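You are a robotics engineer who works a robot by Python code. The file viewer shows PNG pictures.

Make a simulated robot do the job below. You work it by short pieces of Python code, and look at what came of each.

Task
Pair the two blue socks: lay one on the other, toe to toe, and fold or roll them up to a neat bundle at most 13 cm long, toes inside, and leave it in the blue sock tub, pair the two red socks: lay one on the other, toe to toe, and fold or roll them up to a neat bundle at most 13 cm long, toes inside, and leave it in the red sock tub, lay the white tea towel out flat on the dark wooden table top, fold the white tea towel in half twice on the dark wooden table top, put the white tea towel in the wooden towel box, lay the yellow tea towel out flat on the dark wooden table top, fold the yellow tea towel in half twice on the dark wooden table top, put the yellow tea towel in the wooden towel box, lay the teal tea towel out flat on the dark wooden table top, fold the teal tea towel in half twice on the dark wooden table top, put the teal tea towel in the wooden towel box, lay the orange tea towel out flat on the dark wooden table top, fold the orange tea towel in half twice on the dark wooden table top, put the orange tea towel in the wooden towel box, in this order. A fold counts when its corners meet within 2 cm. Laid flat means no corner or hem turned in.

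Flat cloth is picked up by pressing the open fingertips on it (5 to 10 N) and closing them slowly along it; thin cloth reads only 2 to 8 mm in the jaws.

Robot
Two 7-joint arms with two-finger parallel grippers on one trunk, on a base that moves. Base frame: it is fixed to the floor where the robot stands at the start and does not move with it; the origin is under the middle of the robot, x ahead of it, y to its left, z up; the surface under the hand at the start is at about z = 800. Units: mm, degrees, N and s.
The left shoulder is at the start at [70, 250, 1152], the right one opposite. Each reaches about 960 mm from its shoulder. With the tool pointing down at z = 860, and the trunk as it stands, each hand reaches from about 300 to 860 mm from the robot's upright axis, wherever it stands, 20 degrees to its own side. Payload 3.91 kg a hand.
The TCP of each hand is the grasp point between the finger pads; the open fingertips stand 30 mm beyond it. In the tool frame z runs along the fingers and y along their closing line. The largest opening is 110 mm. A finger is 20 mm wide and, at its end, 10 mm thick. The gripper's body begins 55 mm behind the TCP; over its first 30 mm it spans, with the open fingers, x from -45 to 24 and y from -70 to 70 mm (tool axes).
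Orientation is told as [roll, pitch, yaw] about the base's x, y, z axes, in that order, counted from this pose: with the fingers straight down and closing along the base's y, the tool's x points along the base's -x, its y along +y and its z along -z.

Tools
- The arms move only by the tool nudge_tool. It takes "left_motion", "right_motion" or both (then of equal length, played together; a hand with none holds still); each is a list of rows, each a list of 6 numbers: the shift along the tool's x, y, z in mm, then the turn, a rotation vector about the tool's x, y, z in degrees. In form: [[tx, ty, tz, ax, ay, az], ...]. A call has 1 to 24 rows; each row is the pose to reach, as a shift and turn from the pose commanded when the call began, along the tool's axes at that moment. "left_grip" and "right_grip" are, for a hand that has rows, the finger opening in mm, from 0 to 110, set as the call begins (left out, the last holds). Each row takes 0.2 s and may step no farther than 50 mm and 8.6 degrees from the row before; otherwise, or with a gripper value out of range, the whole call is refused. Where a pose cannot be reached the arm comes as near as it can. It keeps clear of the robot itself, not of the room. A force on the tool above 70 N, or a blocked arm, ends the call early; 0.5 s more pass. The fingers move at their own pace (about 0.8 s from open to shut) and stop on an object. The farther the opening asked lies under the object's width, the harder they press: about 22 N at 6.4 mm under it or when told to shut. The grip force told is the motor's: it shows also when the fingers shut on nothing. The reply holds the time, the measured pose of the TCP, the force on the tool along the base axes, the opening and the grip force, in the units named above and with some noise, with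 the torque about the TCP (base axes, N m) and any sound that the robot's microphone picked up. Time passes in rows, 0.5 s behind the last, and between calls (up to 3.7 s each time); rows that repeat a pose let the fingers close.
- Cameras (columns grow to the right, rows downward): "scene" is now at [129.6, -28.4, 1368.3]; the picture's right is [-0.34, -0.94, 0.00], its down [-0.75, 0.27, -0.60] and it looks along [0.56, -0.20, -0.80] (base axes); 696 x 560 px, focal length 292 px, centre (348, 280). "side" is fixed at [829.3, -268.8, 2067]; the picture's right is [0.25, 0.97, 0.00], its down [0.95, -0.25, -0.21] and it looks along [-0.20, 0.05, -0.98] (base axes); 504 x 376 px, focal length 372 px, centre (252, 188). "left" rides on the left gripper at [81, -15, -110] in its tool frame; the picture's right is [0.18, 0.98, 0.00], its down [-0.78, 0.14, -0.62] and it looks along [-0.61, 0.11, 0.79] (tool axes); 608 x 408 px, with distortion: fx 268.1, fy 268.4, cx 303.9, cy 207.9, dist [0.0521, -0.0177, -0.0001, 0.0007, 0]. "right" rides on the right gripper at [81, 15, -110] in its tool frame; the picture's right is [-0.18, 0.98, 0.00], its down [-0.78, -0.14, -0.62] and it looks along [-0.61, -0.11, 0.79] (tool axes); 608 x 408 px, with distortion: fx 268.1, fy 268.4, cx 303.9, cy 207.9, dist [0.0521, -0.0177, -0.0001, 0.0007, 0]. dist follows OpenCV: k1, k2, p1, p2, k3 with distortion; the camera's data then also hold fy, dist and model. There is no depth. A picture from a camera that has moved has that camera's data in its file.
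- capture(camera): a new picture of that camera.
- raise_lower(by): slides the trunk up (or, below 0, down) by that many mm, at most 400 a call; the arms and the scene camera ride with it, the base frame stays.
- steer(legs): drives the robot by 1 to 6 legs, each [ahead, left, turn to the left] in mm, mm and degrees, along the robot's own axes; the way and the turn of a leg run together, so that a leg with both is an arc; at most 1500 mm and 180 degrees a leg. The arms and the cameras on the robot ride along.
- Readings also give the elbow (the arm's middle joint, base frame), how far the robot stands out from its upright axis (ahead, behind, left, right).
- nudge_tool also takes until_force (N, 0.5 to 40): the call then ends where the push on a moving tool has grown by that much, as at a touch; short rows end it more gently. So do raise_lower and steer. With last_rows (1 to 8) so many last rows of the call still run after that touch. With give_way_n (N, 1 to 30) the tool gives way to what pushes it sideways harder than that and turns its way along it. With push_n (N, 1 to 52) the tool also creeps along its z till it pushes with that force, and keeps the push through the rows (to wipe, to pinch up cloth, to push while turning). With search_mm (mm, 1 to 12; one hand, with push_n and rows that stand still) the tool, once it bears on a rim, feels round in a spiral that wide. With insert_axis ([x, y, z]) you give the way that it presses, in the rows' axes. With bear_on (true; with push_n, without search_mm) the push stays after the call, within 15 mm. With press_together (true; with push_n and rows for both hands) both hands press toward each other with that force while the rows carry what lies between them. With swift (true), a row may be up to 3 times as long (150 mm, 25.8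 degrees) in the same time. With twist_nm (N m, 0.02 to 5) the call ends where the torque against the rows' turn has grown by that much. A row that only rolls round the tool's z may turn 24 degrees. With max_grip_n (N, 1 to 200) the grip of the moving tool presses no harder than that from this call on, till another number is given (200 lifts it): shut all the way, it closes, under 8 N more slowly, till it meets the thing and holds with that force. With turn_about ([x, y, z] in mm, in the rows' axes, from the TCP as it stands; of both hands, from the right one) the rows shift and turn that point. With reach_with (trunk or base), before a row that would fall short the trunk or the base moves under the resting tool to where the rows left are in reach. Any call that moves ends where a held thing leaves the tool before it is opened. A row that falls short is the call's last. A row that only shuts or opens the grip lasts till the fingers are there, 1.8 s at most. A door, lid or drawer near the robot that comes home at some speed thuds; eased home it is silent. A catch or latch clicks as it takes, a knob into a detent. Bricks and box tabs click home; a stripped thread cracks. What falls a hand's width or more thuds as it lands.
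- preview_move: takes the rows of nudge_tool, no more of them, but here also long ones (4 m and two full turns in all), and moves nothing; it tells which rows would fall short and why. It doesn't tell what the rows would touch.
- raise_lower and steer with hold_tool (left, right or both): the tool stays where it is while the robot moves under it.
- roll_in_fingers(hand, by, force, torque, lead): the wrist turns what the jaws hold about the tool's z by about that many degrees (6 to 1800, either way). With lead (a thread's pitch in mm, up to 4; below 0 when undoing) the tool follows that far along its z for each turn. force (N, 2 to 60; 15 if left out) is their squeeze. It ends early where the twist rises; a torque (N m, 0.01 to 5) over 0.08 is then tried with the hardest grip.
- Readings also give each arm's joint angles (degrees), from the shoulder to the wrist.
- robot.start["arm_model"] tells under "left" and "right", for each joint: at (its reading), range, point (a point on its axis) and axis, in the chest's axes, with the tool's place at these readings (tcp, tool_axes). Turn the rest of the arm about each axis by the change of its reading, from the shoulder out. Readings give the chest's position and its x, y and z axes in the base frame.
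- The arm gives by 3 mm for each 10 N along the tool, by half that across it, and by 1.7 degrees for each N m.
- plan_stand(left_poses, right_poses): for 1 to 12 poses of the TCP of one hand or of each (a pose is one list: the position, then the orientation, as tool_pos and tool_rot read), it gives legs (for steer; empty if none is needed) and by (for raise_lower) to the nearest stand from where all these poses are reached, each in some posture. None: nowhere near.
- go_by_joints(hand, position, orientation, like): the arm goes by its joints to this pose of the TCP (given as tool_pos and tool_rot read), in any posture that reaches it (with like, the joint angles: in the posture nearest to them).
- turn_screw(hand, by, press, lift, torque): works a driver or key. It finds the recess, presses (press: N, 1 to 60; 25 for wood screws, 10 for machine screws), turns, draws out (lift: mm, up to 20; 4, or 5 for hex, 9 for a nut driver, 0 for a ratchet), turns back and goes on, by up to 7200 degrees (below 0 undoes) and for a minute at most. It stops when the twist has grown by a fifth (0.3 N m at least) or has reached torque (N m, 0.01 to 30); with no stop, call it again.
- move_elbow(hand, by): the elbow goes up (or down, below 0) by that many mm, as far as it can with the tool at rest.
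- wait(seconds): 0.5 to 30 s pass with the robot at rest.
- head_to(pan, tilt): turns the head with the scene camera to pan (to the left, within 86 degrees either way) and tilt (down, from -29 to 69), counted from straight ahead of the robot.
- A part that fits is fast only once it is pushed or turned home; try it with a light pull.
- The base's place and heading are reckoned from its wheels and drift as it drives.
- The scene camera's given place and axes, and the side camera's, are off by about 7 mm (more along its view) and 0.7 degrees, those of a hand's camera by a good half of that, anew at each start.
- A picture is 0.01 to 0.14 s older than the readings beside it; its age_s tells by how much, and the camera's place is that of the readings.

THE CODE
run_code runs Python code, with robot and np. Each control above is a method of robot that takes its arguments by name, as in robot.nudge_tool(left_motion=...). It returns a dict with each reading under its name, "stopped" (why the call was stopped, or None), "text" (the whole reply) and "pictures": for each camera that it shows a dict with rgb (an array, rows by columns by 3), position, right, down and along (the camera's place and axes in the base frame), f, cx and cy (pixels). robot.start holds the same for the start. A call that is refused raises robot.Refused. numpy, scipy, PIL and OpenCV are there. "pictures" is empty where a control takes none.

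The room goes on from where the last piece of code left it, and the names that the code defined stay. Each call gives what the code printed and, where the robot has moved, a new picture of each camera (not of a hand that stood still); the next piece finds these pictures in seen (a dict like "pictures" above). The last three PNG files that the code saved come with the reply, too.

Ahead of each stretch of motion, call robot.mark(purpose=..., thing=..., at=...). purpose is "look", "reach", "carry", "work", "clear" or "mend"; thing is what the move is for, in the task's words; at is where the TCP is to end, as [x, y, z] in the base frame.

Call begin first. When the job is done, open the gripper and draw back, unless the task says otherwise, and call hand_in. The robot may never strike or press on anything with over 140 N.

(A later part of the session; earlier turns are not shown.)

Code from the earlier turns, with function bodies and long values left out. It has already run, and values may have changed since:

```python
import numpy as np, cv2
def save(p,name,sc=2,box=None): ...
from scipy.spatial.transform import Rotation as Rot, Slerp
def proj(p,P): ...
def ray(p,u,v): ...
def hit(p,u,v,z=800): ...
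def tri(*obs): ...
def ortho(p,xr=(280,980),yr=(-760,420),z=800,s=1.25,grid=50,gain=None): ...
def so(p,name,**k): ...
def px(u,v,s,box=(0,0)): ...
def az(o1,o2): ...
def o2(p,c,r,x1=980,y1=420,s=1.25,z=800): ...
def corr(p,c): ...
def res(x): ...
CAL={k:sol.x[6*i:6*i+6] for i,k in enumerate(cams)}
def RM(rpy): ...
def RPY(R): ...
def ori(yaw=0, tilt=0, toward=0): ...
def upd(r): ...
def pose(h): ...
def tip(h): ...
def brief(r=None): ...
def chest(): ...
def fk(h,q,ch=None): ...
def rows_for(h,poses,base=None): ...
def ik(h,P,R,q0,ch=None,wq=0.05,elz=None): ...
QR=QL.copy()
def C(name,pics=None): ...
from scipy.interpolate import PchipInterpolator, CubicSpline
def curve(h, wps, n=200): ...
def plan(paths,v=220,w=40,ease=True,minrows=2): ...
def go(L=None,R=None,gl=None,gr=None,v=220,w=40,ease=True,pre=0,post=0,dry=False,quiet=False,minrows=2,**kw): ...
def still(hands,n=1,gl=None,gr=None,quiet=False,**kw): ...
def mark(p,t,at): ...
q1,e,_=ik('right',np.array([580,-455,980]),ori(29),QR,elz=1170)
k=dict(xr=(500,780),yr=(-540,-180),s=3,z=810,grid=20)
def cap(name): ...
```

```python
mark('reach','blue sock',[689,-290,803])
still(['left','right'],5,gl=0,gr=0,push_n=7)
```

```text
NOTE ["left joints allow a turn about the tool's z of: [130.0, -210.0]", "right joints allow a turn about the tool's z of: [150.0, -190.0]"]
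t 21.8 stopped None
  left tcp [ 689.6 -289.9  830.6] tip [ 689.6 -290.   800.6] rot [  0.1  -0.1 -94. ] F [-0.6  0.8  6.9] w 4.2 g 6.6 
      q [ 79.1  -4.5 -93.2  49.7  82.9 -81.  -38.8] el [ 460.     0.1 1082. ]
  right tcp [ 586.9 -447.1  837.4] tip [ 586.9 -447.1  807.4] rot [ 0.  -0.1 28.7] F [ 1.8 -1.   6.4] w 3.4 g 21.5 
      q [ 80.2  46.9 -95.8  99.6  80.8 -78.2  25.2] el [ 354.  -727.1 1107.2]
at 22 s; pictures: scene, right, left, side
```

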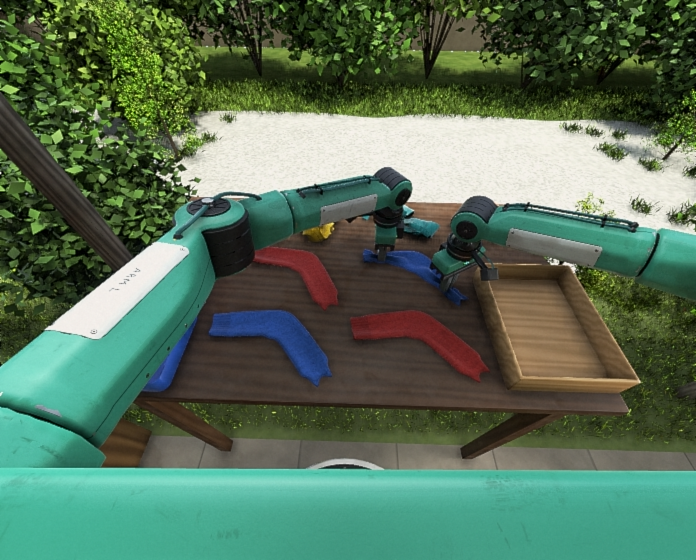

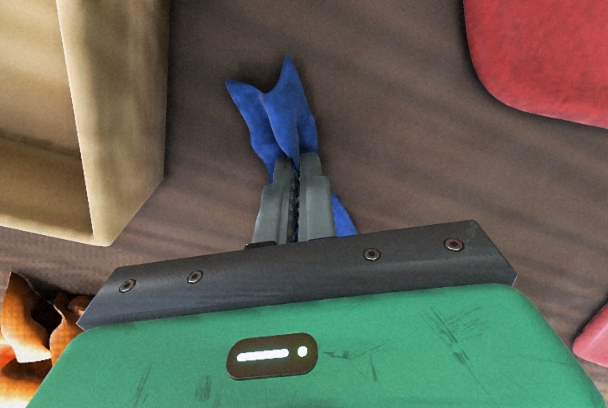

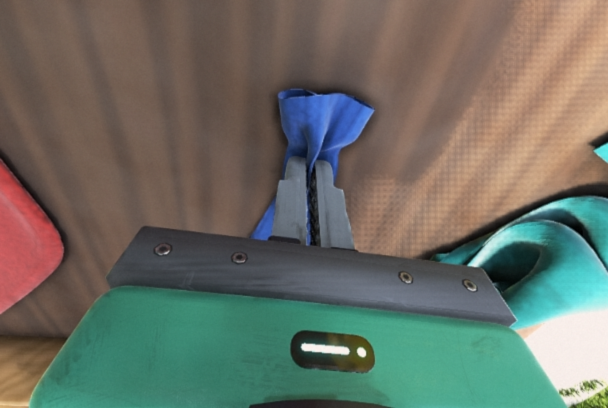

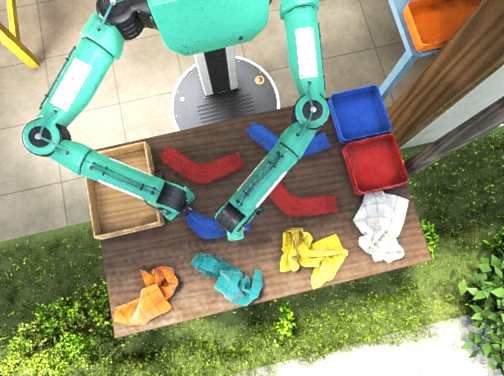

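```python
mark('carry','blue sock',[474,55,885])
go(L=[([680,-275,880],None),([580,-115,915],ori(-91)),([478,53,885],ori(-88))],R=[([577,-433,886],None),([488,-281,921],ori(32)),([397,-119,891],ori(35.5))],v=200)
p=cap('scene');save(p,'a.png',4,(170,240,400,410))
```

```text
NOTE ["left joints allow a turn about the tool's z of: [150.0, -190.0]", "right joints allow a turn about the tool's z of: [100.0, -240.0]"]
t 25.6 stopped None
  left tcp [477.7  53.1 911.6] tip [477.7  53.  881.6] rot [ -0.1  -0.2 -87.9] F [ 0.1 -0.1 -0.1] w 3.9 g 6.6 
      q [ 83.2  57.6 -91.1 122.4  83.2 -86.  -22.8] el [ 300.   379.1 1131.1]
  right tcp [ 394.8 -120.2  917.3] tip [ 394.7 -120.2  887.3] rot [ 0.1  0.1 35.6] F [ 0.4  0.3 -0.1] w 3.1 g 22.2 
      q [ 85.5   7.9 -93.7 112.7  84.2 -87.6  69.5] el [ 468.  -483.9 1126. ]
at 26 s; pictures: scene, right, left, side, a.png
```

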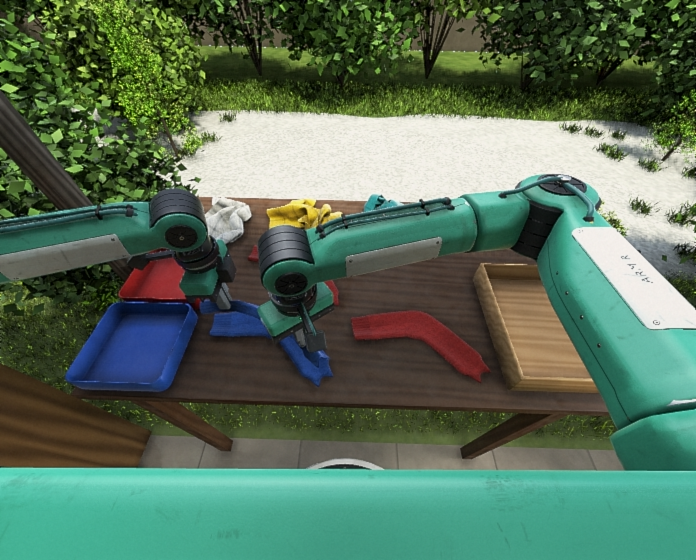

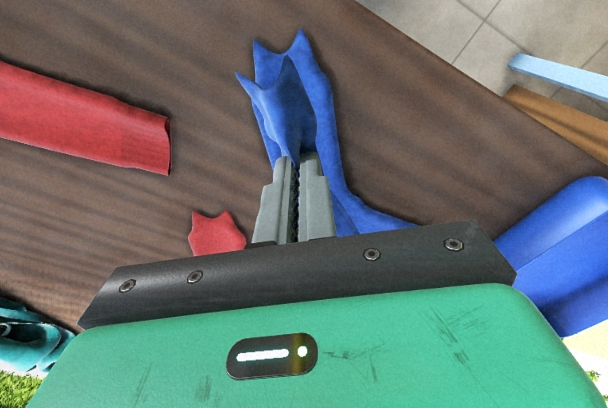

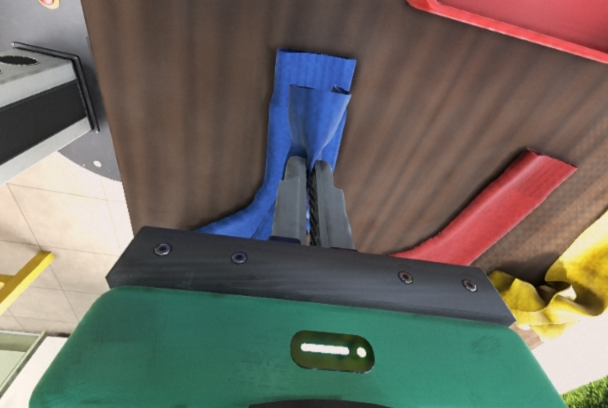

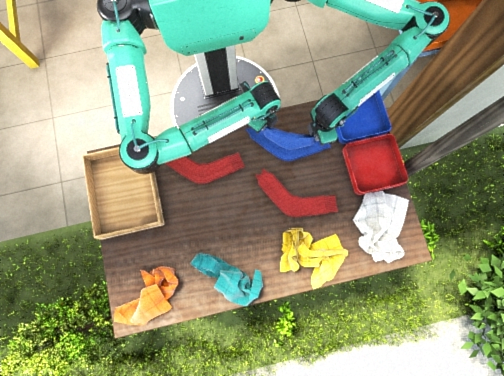

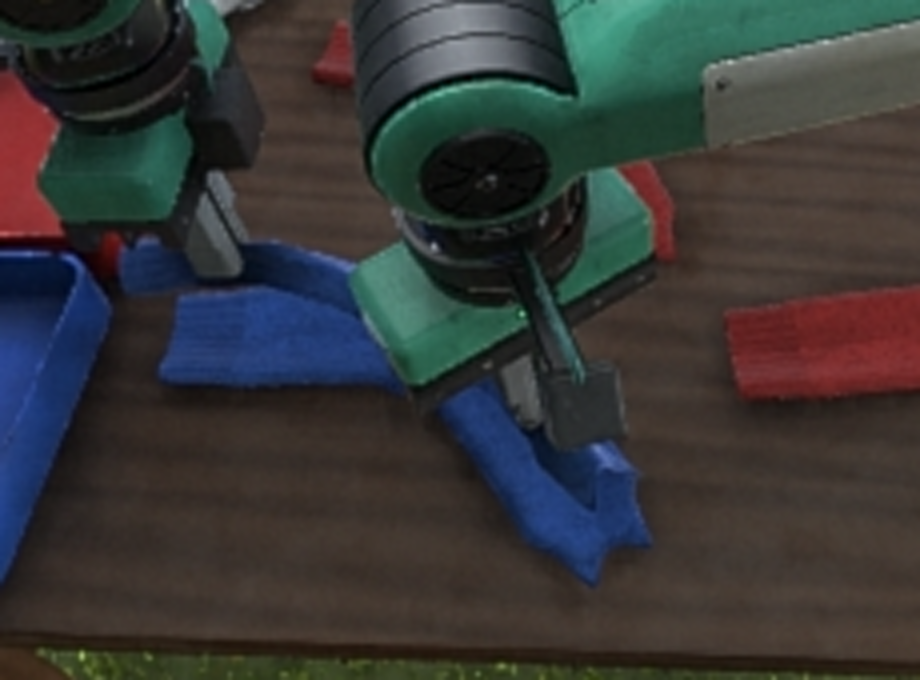

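```python
p=cap('side');save(p,'a.png',8,(230,90,360,190))
k=dict(xr=(310,560),yr=(-200,140),s=3,z=808,grid=20)
so(cap('left'),'b.png',**k);so(cap('right'),'c.png',**k)
```

```text
at 26 s; pictures: a.png, b.png, c.png
```

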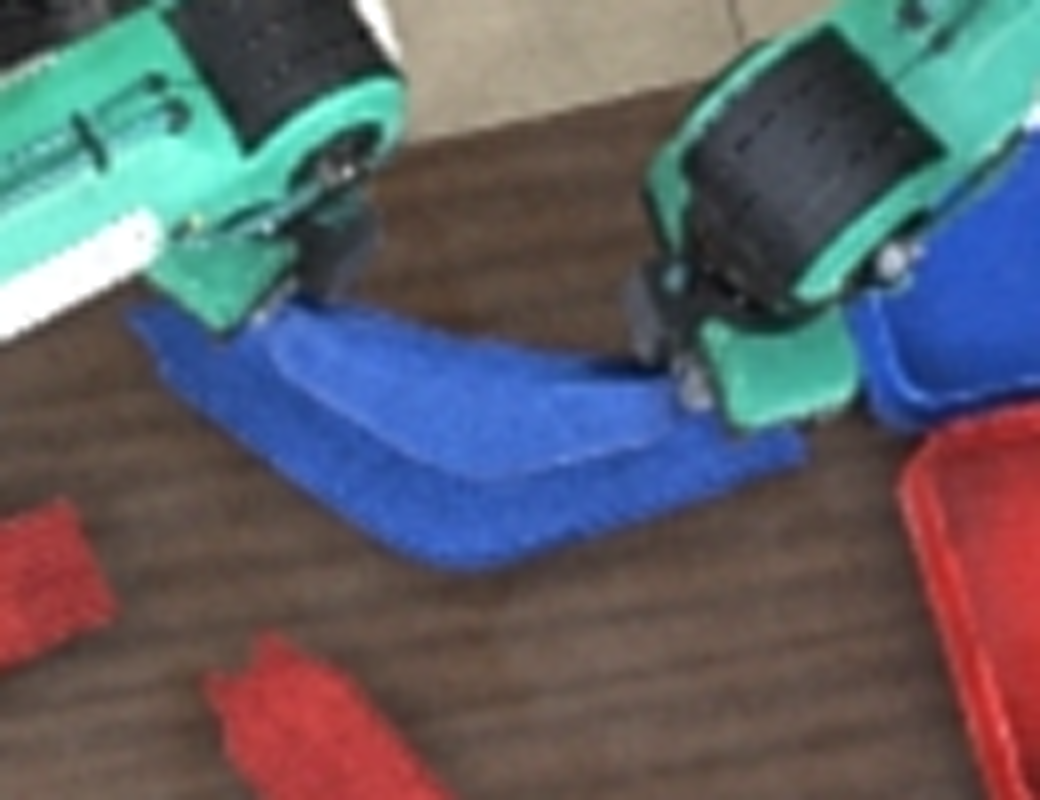

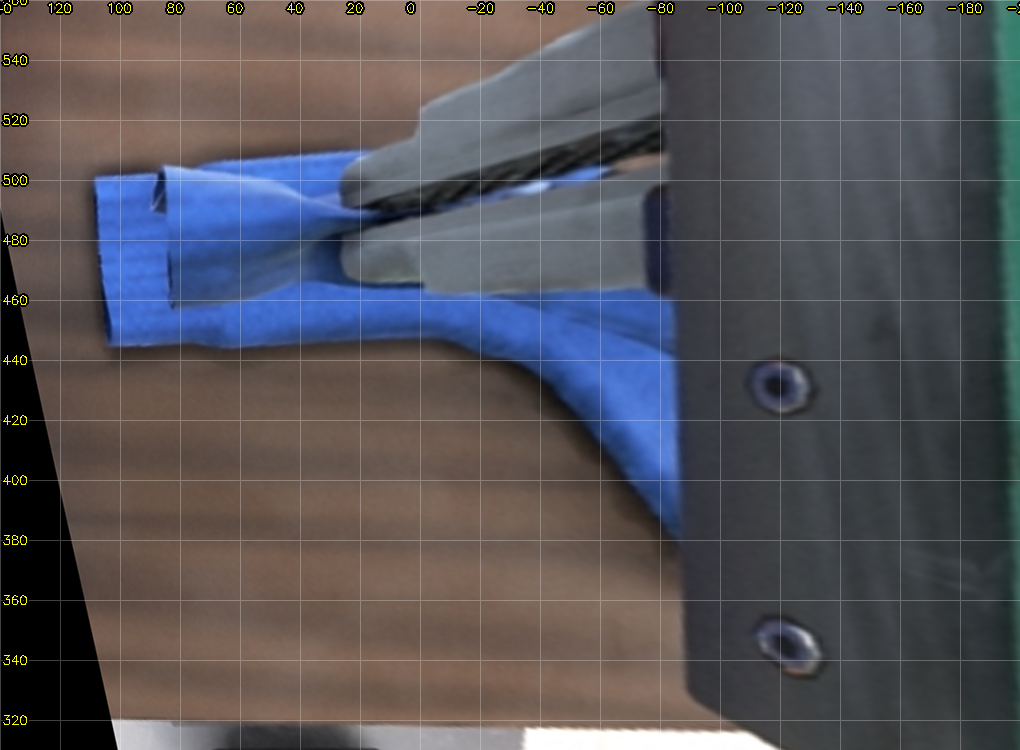

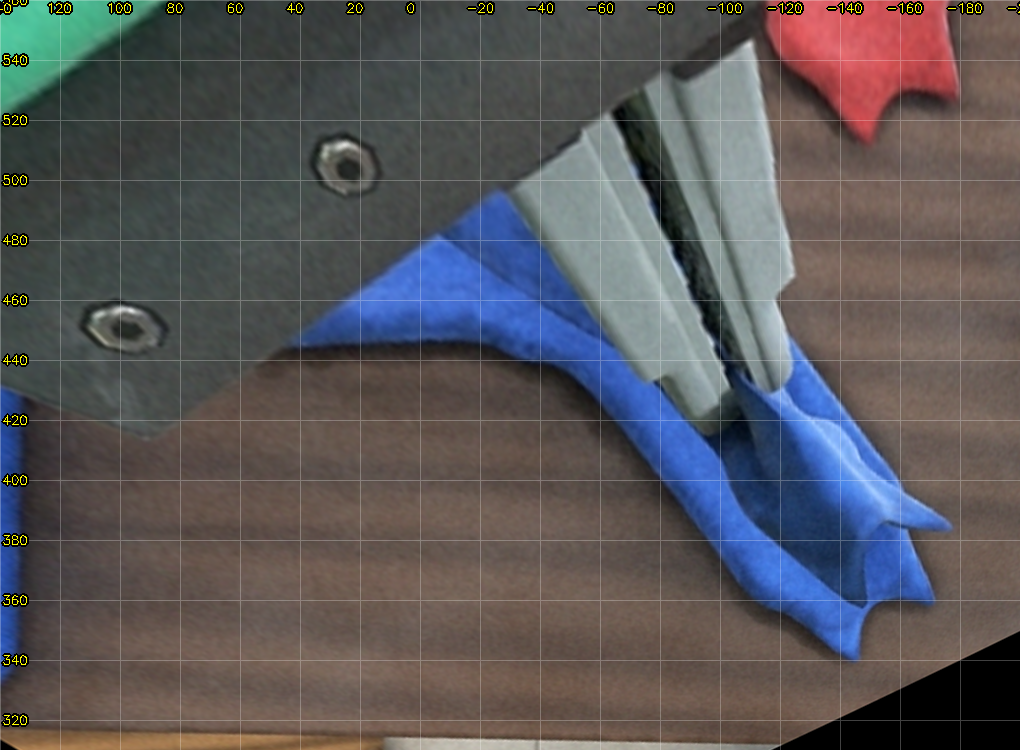

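```python
_old_go=go
import io,contextlib
def _notes(r):
    extra=[l for l in r['text'].split('\n') if not l.startswith(('time','left_','right_','trunk tr','robot x','stands','chest','head pan','left joints allow','right joints allow'))]
    if extra: print('  NOTE',extra)
def go(L=None,R=None,gl=None,gr=None,v=220,w=40,ease=True,pre=0,post=0,dry=False,quiet=False,minrows=2,**kw):
    paths={h:wp for h,wp in(('left',L),('right',R)) if wp is not None}
    out=plan(paths,v,w,ease,minrows)
    for h in out: out[h]=[pose(h)]*pre+out[h]+[out[h][-1]]*post
    N=len(next(iter(out.values())))
    if dry:
        idx=np.unique(np.linspace(0,N-1,min(N,24)).round().astype(int))
        r=robot.preview_move(**{h+'_motion':rows_for(h,[out[h][i] for i in idx]) for h in out});print(N,'rows;',r['text']);return r
    nch=int(np.ceil(N/24));b=np.linspace(0,N,nch+1).round().astype(int)
    for i in range(nch):
        a={h+'_motion':rows_for(h,out[h][b[i]:b[i+1]]) for h in out}
        if i==0:
            if gl is not None:a['left_grip']=gl
            if gr is not None:a['right_grip']=gr
        r=upd(robot.nudge_tool(**a,**kw));_notes(r)
        if r['stopped']: break
    if not quiet: brief()
    return r
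def still(hands,n=1,gl=None,gr=None,quiet=False,**kw):
    a={h+'_motion':[[0.]*6]*n for h in hands}
    if gl is not None:a['left_grip']=gl
    if gr is not None:a['right_grip']=gr
    r=upd(robot.nudge_tool(**a,**kw));_notes(r)
    if not quiet: brief()
    return r
mark('carry','blue sock',[475,55,807])
go(L=[([479,53,835],None),([475,55,807],None)],R=[([398,-122,842],None),([394,-120,814],None)],v=90)
still(['left','right'],1,gl=42,gr=42)
mark('clear','blue sock',[475,55,860])
go(L=[([475,60,860],None)],R=[([390,-123,867],None)],v=120)
p=cap('side');save(p,'a.png',8,(230,90,360,190))
```

```text
t 27.6 stopped None
  left tcp [475.4  55.6 837. ] tip [475.4  55.5 807. ] rot [  0.   -0.1 -87.9] F [ 0.1 -0.4  1.1] w 3.9 g 6.2 
      q [ 75.8  56.7 -94.3 119.8  74.8 -79.8 -23.2] el [ 298.9  374.9 1099.2]
  right tcp [ 394.2 -120.2  843.4] tip [ 394.1 -120.2  813.4] rot [ 0.1  0.1 35.5] F [0.5 0.5 0.2] w 3.1 g 22.4 
      q [ 79.4   7.6 -99.6 110.2  76.2 -83.4  68.7] el [ 461.9 -481.9 1082. ]
t 32.9 stopped None
  left tcp [475.2  55.3 836.6] tip [475.2  55.2 806.6] rot [ -0.1  -0.2 -87.9] F [0. 0. 0.] w 41.9 g 0.0 
      q [ 75.7  56.7 -94.3 119.8  74.9 -79.8 -23.1] el [ 298.9  374.9 1099.2]
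  right tcp [ 394.1 -120.3  843.8] tip [ 394.  -120.3  813.8] rot [ 0.1  0.2 36. ] F [ 0.2 -0.1  0.1] w 42.1 g 0.1 
      q [ 79.4   7.6 -99.6 110.2  76.3 -83.5  68.1] el [ 461.9 -481.9 1082. ]
t 34.2 stopped None
  left tcp [474.8  59.5 890.5] tip [474.8  59.4 860.5] rot [ -0.1  -0.2 -87.9] F [-0.3  0.  -0.1] w 41.9 g 0.1 
      q [ 81.1  58.5 -92.2 122.3  80.7 -84.  -23.6] el [ 294.   382.  1123.1]
  right tcp [ 390.1 -122.9  896.7] tip [ 390.  -122.9  866.7] rot [ 0.1  0.2 36.1] F [ 0.2  0.2 -0.1] w 42.1 g 0.0 
      q [ 83.8   8.1 -95.6 113.1  81.8 -86.4  69.5] el [ 466.9 -484.9 1114. ]
at 34 s; pictures: scene, right, left, side, a.png
```

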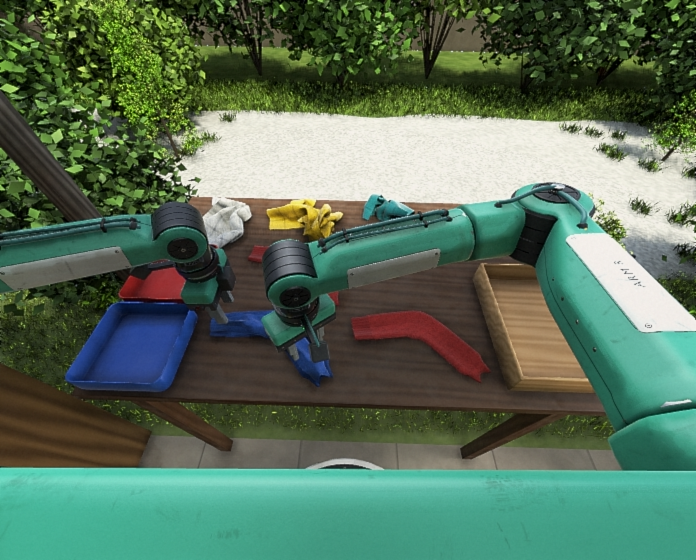

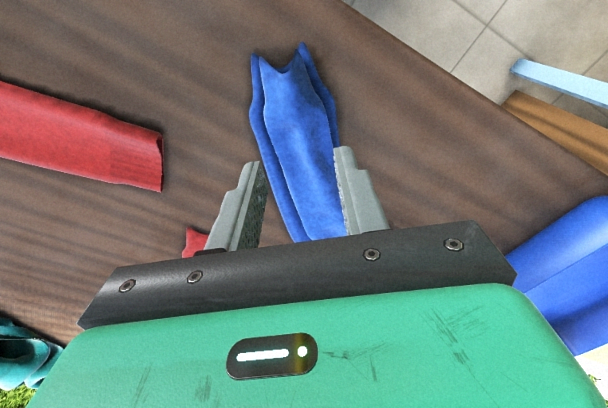

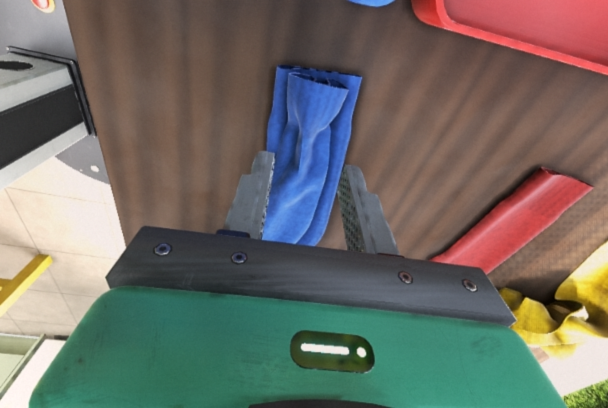

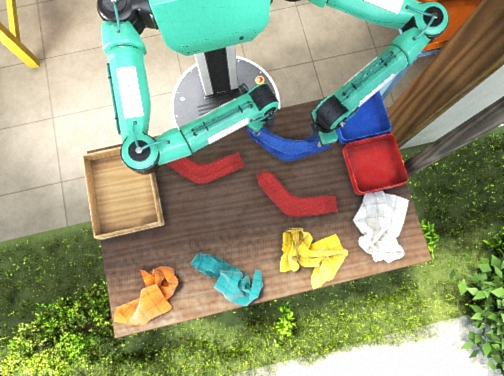

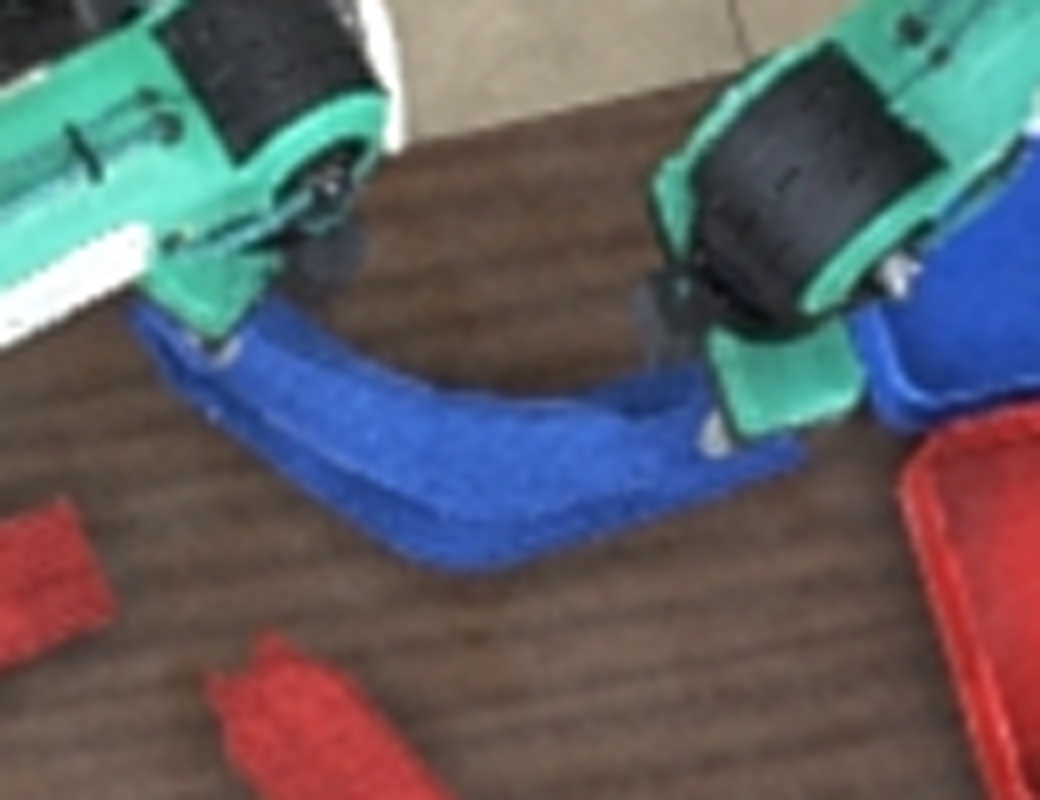

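```python
k=dict(xr=(310,560),yr=(-200,140),s=3,z=810,grid=20)
so(cap('left'),'b.png',**k);so(cap('right'),'c.png',**k)
u=np.array([np.cos(np.radians(36)),np.sin(np.radians(36)),0]);G=np.array([370,-137,804.])
Z=np.array([0,0,1.])
go(L=[([473,100,850],ori(-88,25,-88))],R=[(G+[0,0,15],ori(36,40,36))],dry=True)
go(L=[([473,100,850],ori(-88,25,-88))]*2,R=[(G+[0,0,15],ori(36,40,36)),(G+110*u+25*Z,ori(36,-55,36))],dry=True)
```

```text
7 rows; every row is in reach
18 rows; right hand would fall short: row 18 (row 18: joint 2, 6 at its end (1 is at the shoulder); short by 5.0 mm and 2.0 degrees; no clear posture reaches the last pose from here; it does with the base 71.0 mm ahead and 71.0 to the left; it does with the tool turned by [11.0, -5.0, -9.0] degrees about the base axes; with reach_with the robot looks for a place from which the rows are in reach)
at 34 s; pictures: scene, side, b.png, c.png
```

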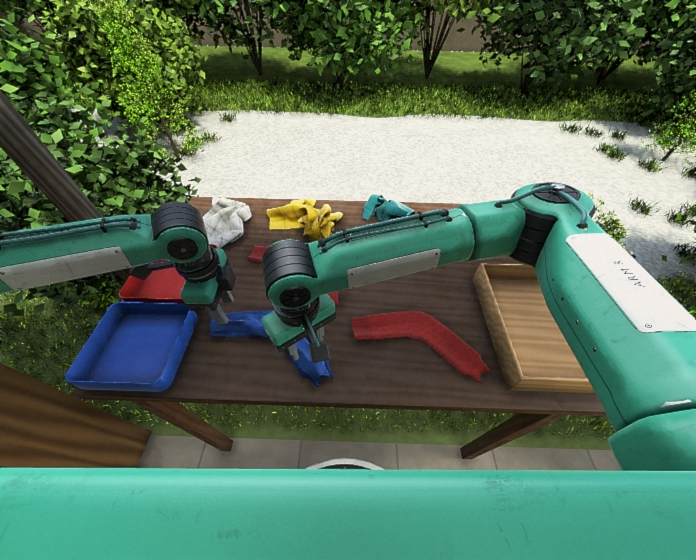

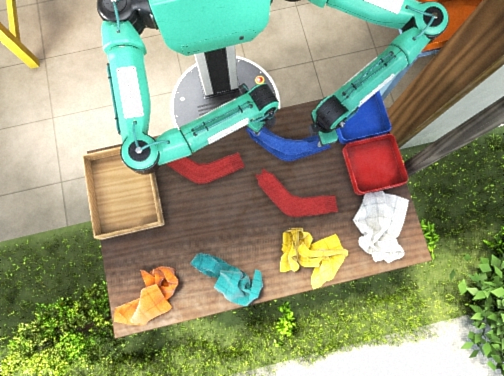

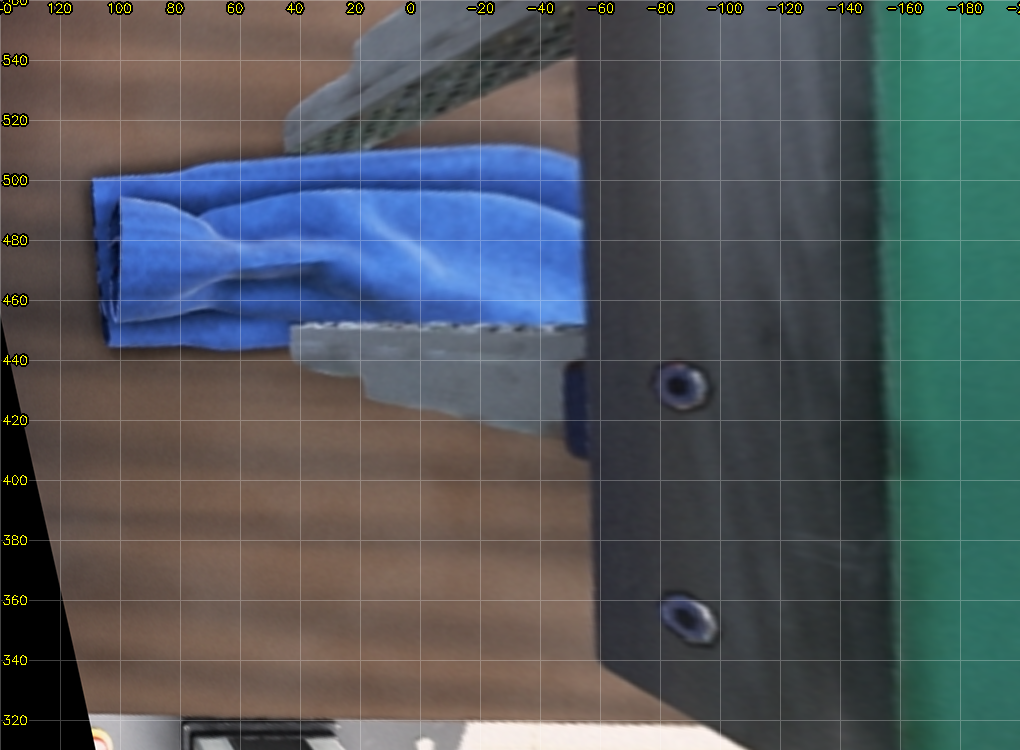

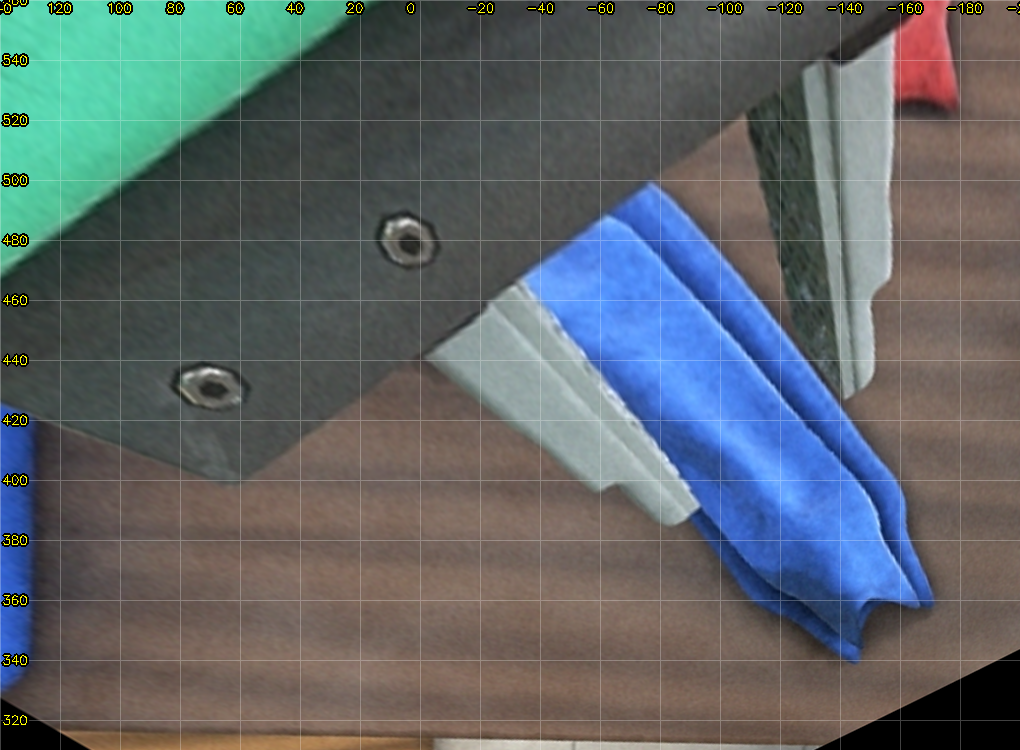

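```python
G=np.array([380,-134,804.])
mark('reach','blue socks',G)
go(L=[([474,85,865],ori(-88,18,-88)),([473,100,855],ori(-88,25,-88))],R=[(G+[0,0,45],ori(36,25,36)),(G+[0,0,17],ori(36,35,36))],gl=72,gr=74,quiet=True)
go(R=[(G+[0,0,-2],None)],v=40,ease=False,until_force=3)
still(['right'],1,gr=0)
```

```text
NOTE ["stopped in row 3 (right hand): the force on the tool changed by as much as was asked; the commanded pose now lies on the row's line, as far along as the tool got"]
t 37.3 stopped stopped in row 3 (right hand): the force on the tool changed by as much as was asked; the commanded pose now lies on the row's line, as far along as the tool got
  left tcp [473.2 113.1 881.9] tip [473.8 100.6 854.6] rot [  0.3 -24.7 -88.1] F [-0.4  0.3  0.3] w 72.0 g 0.1 
      q [ 72.9  74.4 -87.  118.   98.  -62.9 -49.7] el [ 192.1  431.2 1122.9]
  right tcp [ 365.4 -144.   831.9] tip [ 379.5 -134.   807.4] rot [ -0.2 -35.1  35.8] F [0.4 0.3 0.2] w 74.1 g 0.1 
      q [  75.3   14.3 -111.3  130.9   27.   -80.7   91.3] el [ 448.1 -529.  1051.9]
t 38.7 stopped None
  left tcp [473.1 113.2 882. ] tip [473.7 100.7 854.7] rot [  0.3 -24.7 -88.1] F [-0.5  0.3  0.3] w 72.0 g 0.0 
      q [ 72.9  74.4 -87.  118.   98.  -62.9 -49.7] el [ 192.1  431.2 1122.9]
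  right tcp [ 365.6 -144.1  831.8] tip [ 379.8 -134.1  807.3] rot [ -0.4 -35.3  35.8] F [ 0.8 -0.1  1.6] w 6.8 g 17.5 
      q [  75.1   14.3 -111.3  130.9   26.6  -80.9   91.3] el [ 448.1 -529.  1051.2]
at 39 s; pictures: scene, right, left, side
```

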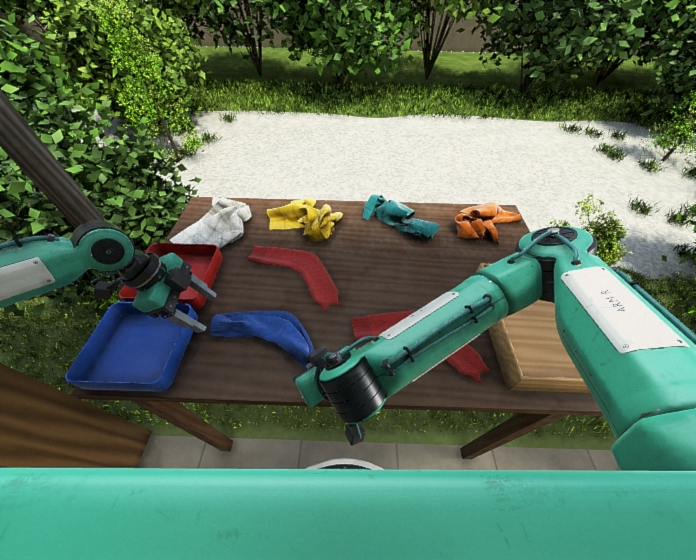

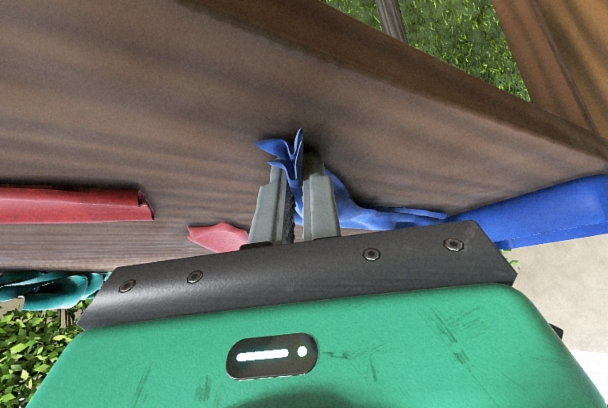

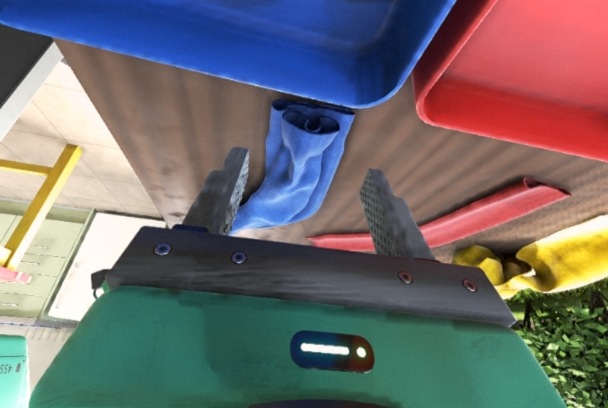

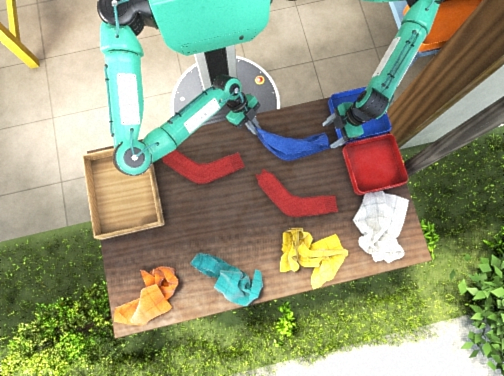

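```python
def arc(G,u,pts,yaw,tw): return [(G+a*u+h*Z,ori(yaw,t,tw)) for a,h,t in pts]
mark('work','blue socks',G+105*u+30*Z)
wp=arc(G,u,[(6,32,20),(30,62,0),(68,66,-22),(97,48,-38),(108,28,-45)],36,36)
go(R=wp,v=120)
p=cap('side');save(p,'a.png',8,(230,90,360,190))
p=cap('left');save(p,'b.png',2.5,(150,60,500,280))
p=cap('scene');save(p,'c.png',4,(170,240,400,410))
```

```text
t 41.5 stopped None
  left tcp [473.2 113.2 882.1] tip [473.8 100.7 854.8] rot [  0.3 -24.7 -88.1] F [-0.7  0.1  0.3] w 72.0 g 0.1 
      q [ 73.   74.4 -86.9 118.2  97.9 -63.  -49.4] el [ 192.1  431.2 1122.9]
  right tcp [484.8 -57.3 853.3] tip [467.4 -69.7 832.2] rot [ 0.5 45.4 36.2] F [ 0.5 -0.3  0.4] w 6.5 g 18.2 
      q [  78.8  -18.2 -103.2   48.   112.8 -114.1   33.9] el [ 436.2 -304.9 1081. ]
at 42 s; pictures: scene, right, side, a.png, b.png, c.png
```

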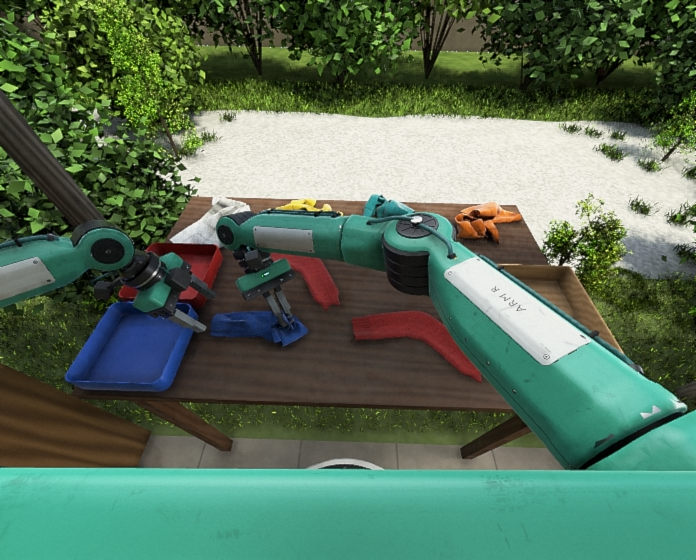

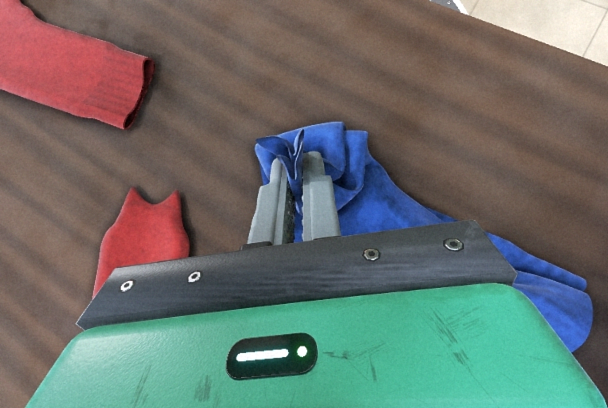

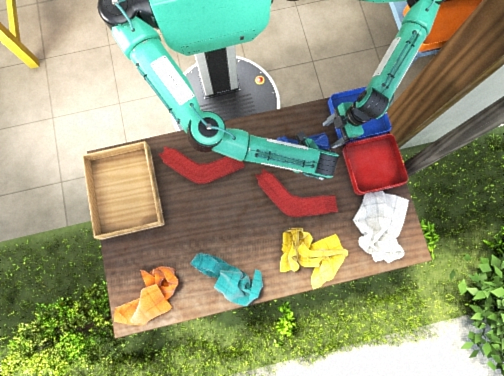

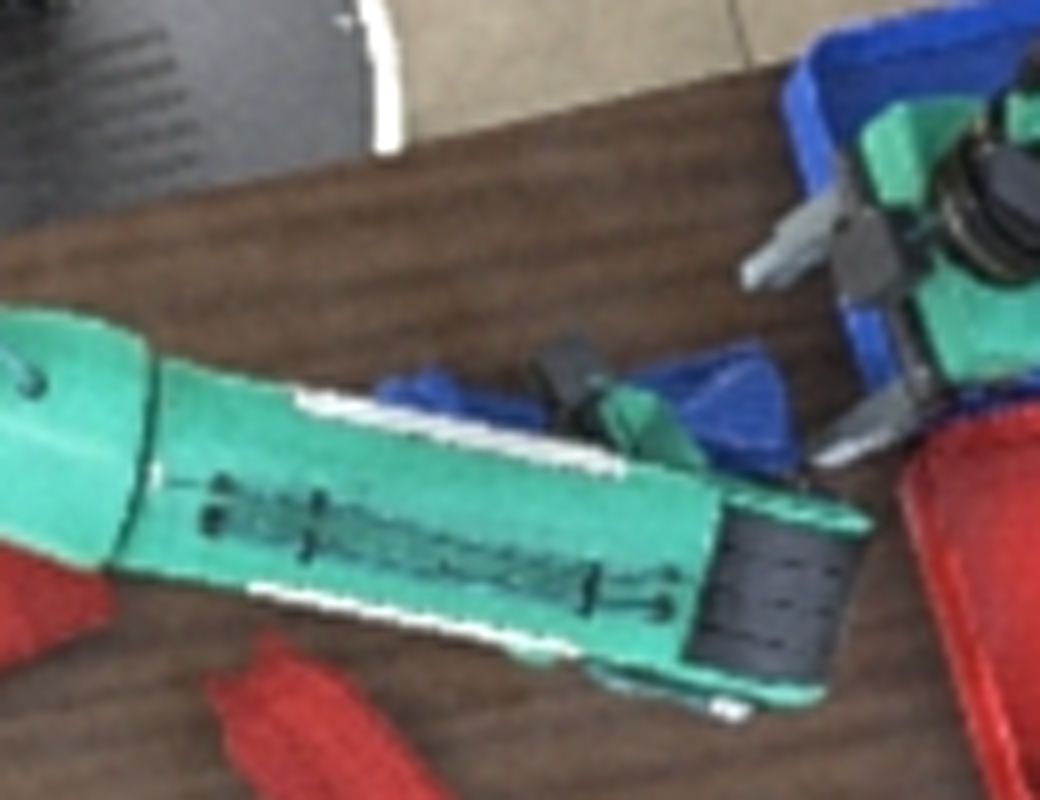

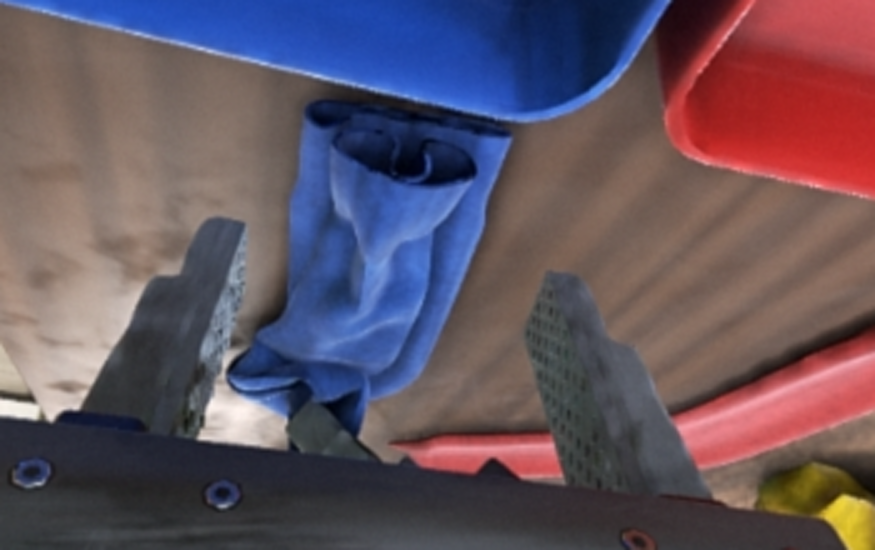

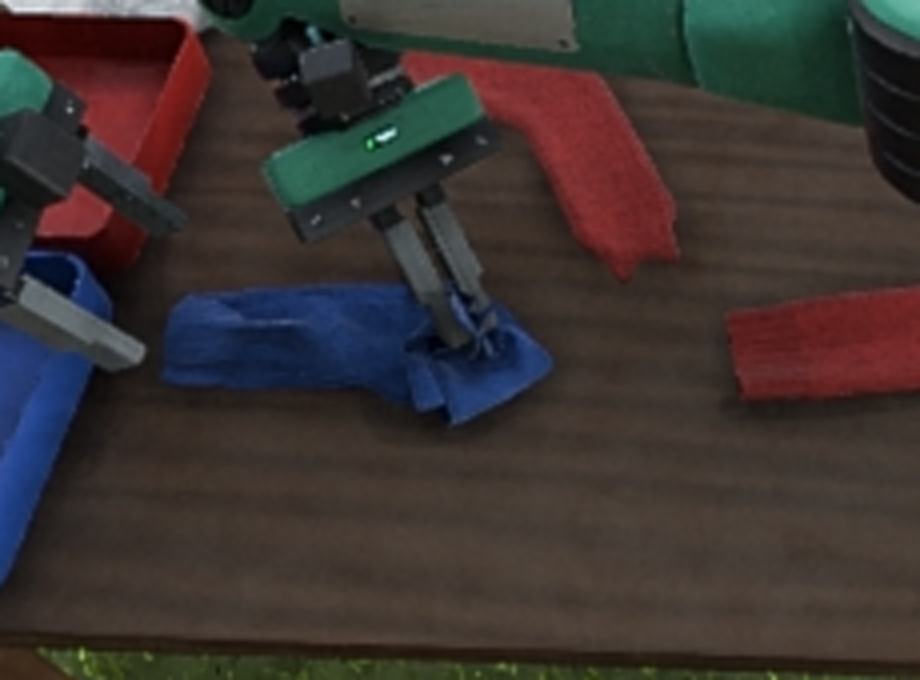

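```python
k=dict(xr=(370,560),yr=(-160,140),s=4,z=815,grid=20)
so(cap('scene'),'a.png',gain=.7,**k);so(cap('right'),'b.png',**k);save(cap('right'),'c.png',4,(210,80,450,260))
```

```text
at 42 s; pictures: a.png, b.png, c.png
```

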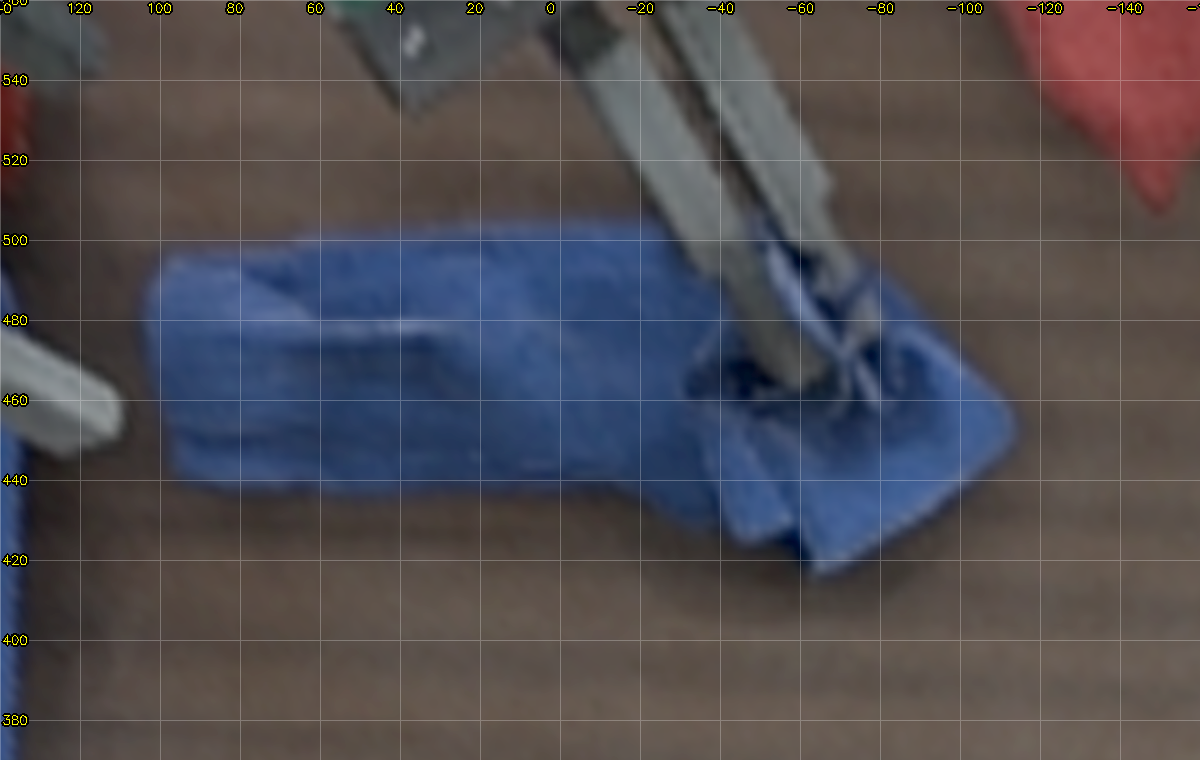

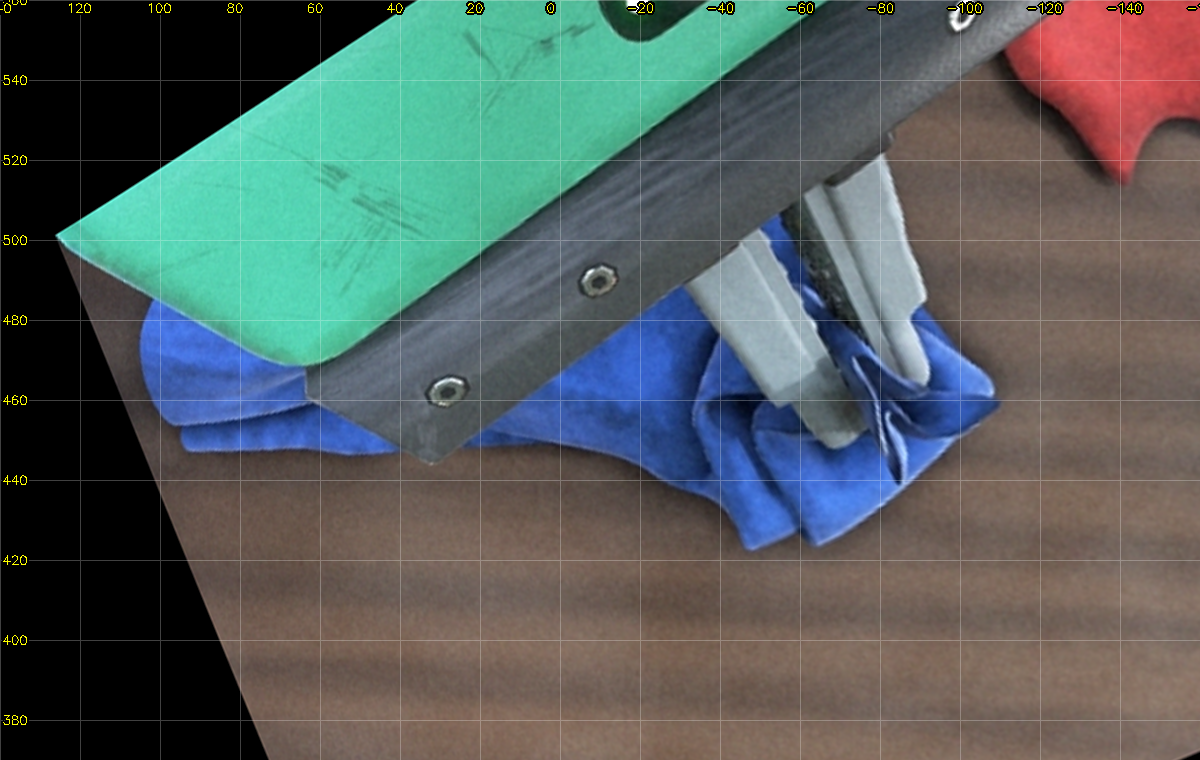

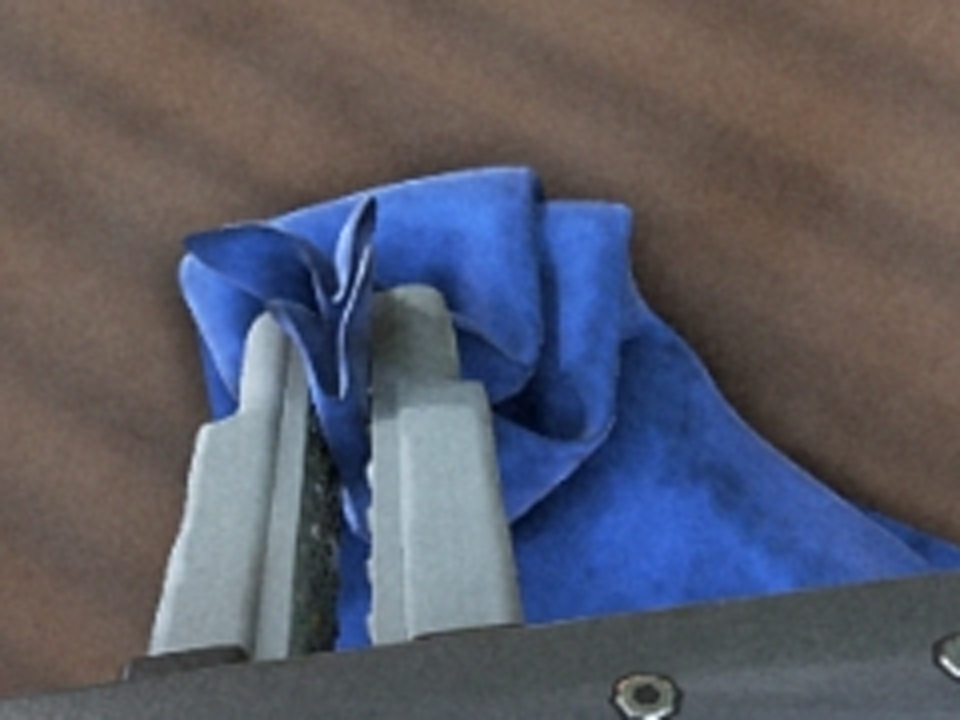

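```python
mark('work','blue socks',[472,-53,826])
go(R=[([471,-59,833],ori(42,-41,42)),([473,-52,826],ori(46,-38,46))],v=60,quiet=True)
mark('clear','blue socks',[470,-200,920])
still(['right'],1,gr=50,quiet=True)
go(R=[([485,-40,865],ori(46,-28,46)),([480,-100,915],ori(46,-10,46)),([470,-210,925],ori(55,5,55))],v=200)
k=dict(xr=(370,560),yr=(-160,140),s=4,z=815,grid=20)
so(cap('scene'),'a.png',gain=.7,**k);so(cap('side'),'b.png',**k);save(cap('left'),'c.png',2.5,(150,60,500,280))
```

```text
t 45.5 stopped None
  left tcp [473.2 113.5 881.9] tip [473.8 101.  854.6] rot [  0.3 -24.7 -88.1] F [-0.6  0.2  0.2] w 72.0 g 0.1 
      q [ 72.6  74.5 -86.7 118.   98.  -62.9 -49.8] el [ 191.   432.  1122.9]
  right tcp [ 467.4 -212.6  953.6] tip [ 469.1 -210.3  923.7] rot [-0.2 -5.4 55.2] F [0.2 0.1 0.4] w 49.7 g 0.2 
      q [ 93.1  24.6 -95.6 116.2  87.  -80.6  36.7] el [ 442.  -597.2 1177. ]
at 45 s; pictures: scene, right, side, a.png, b.png, c.png
```

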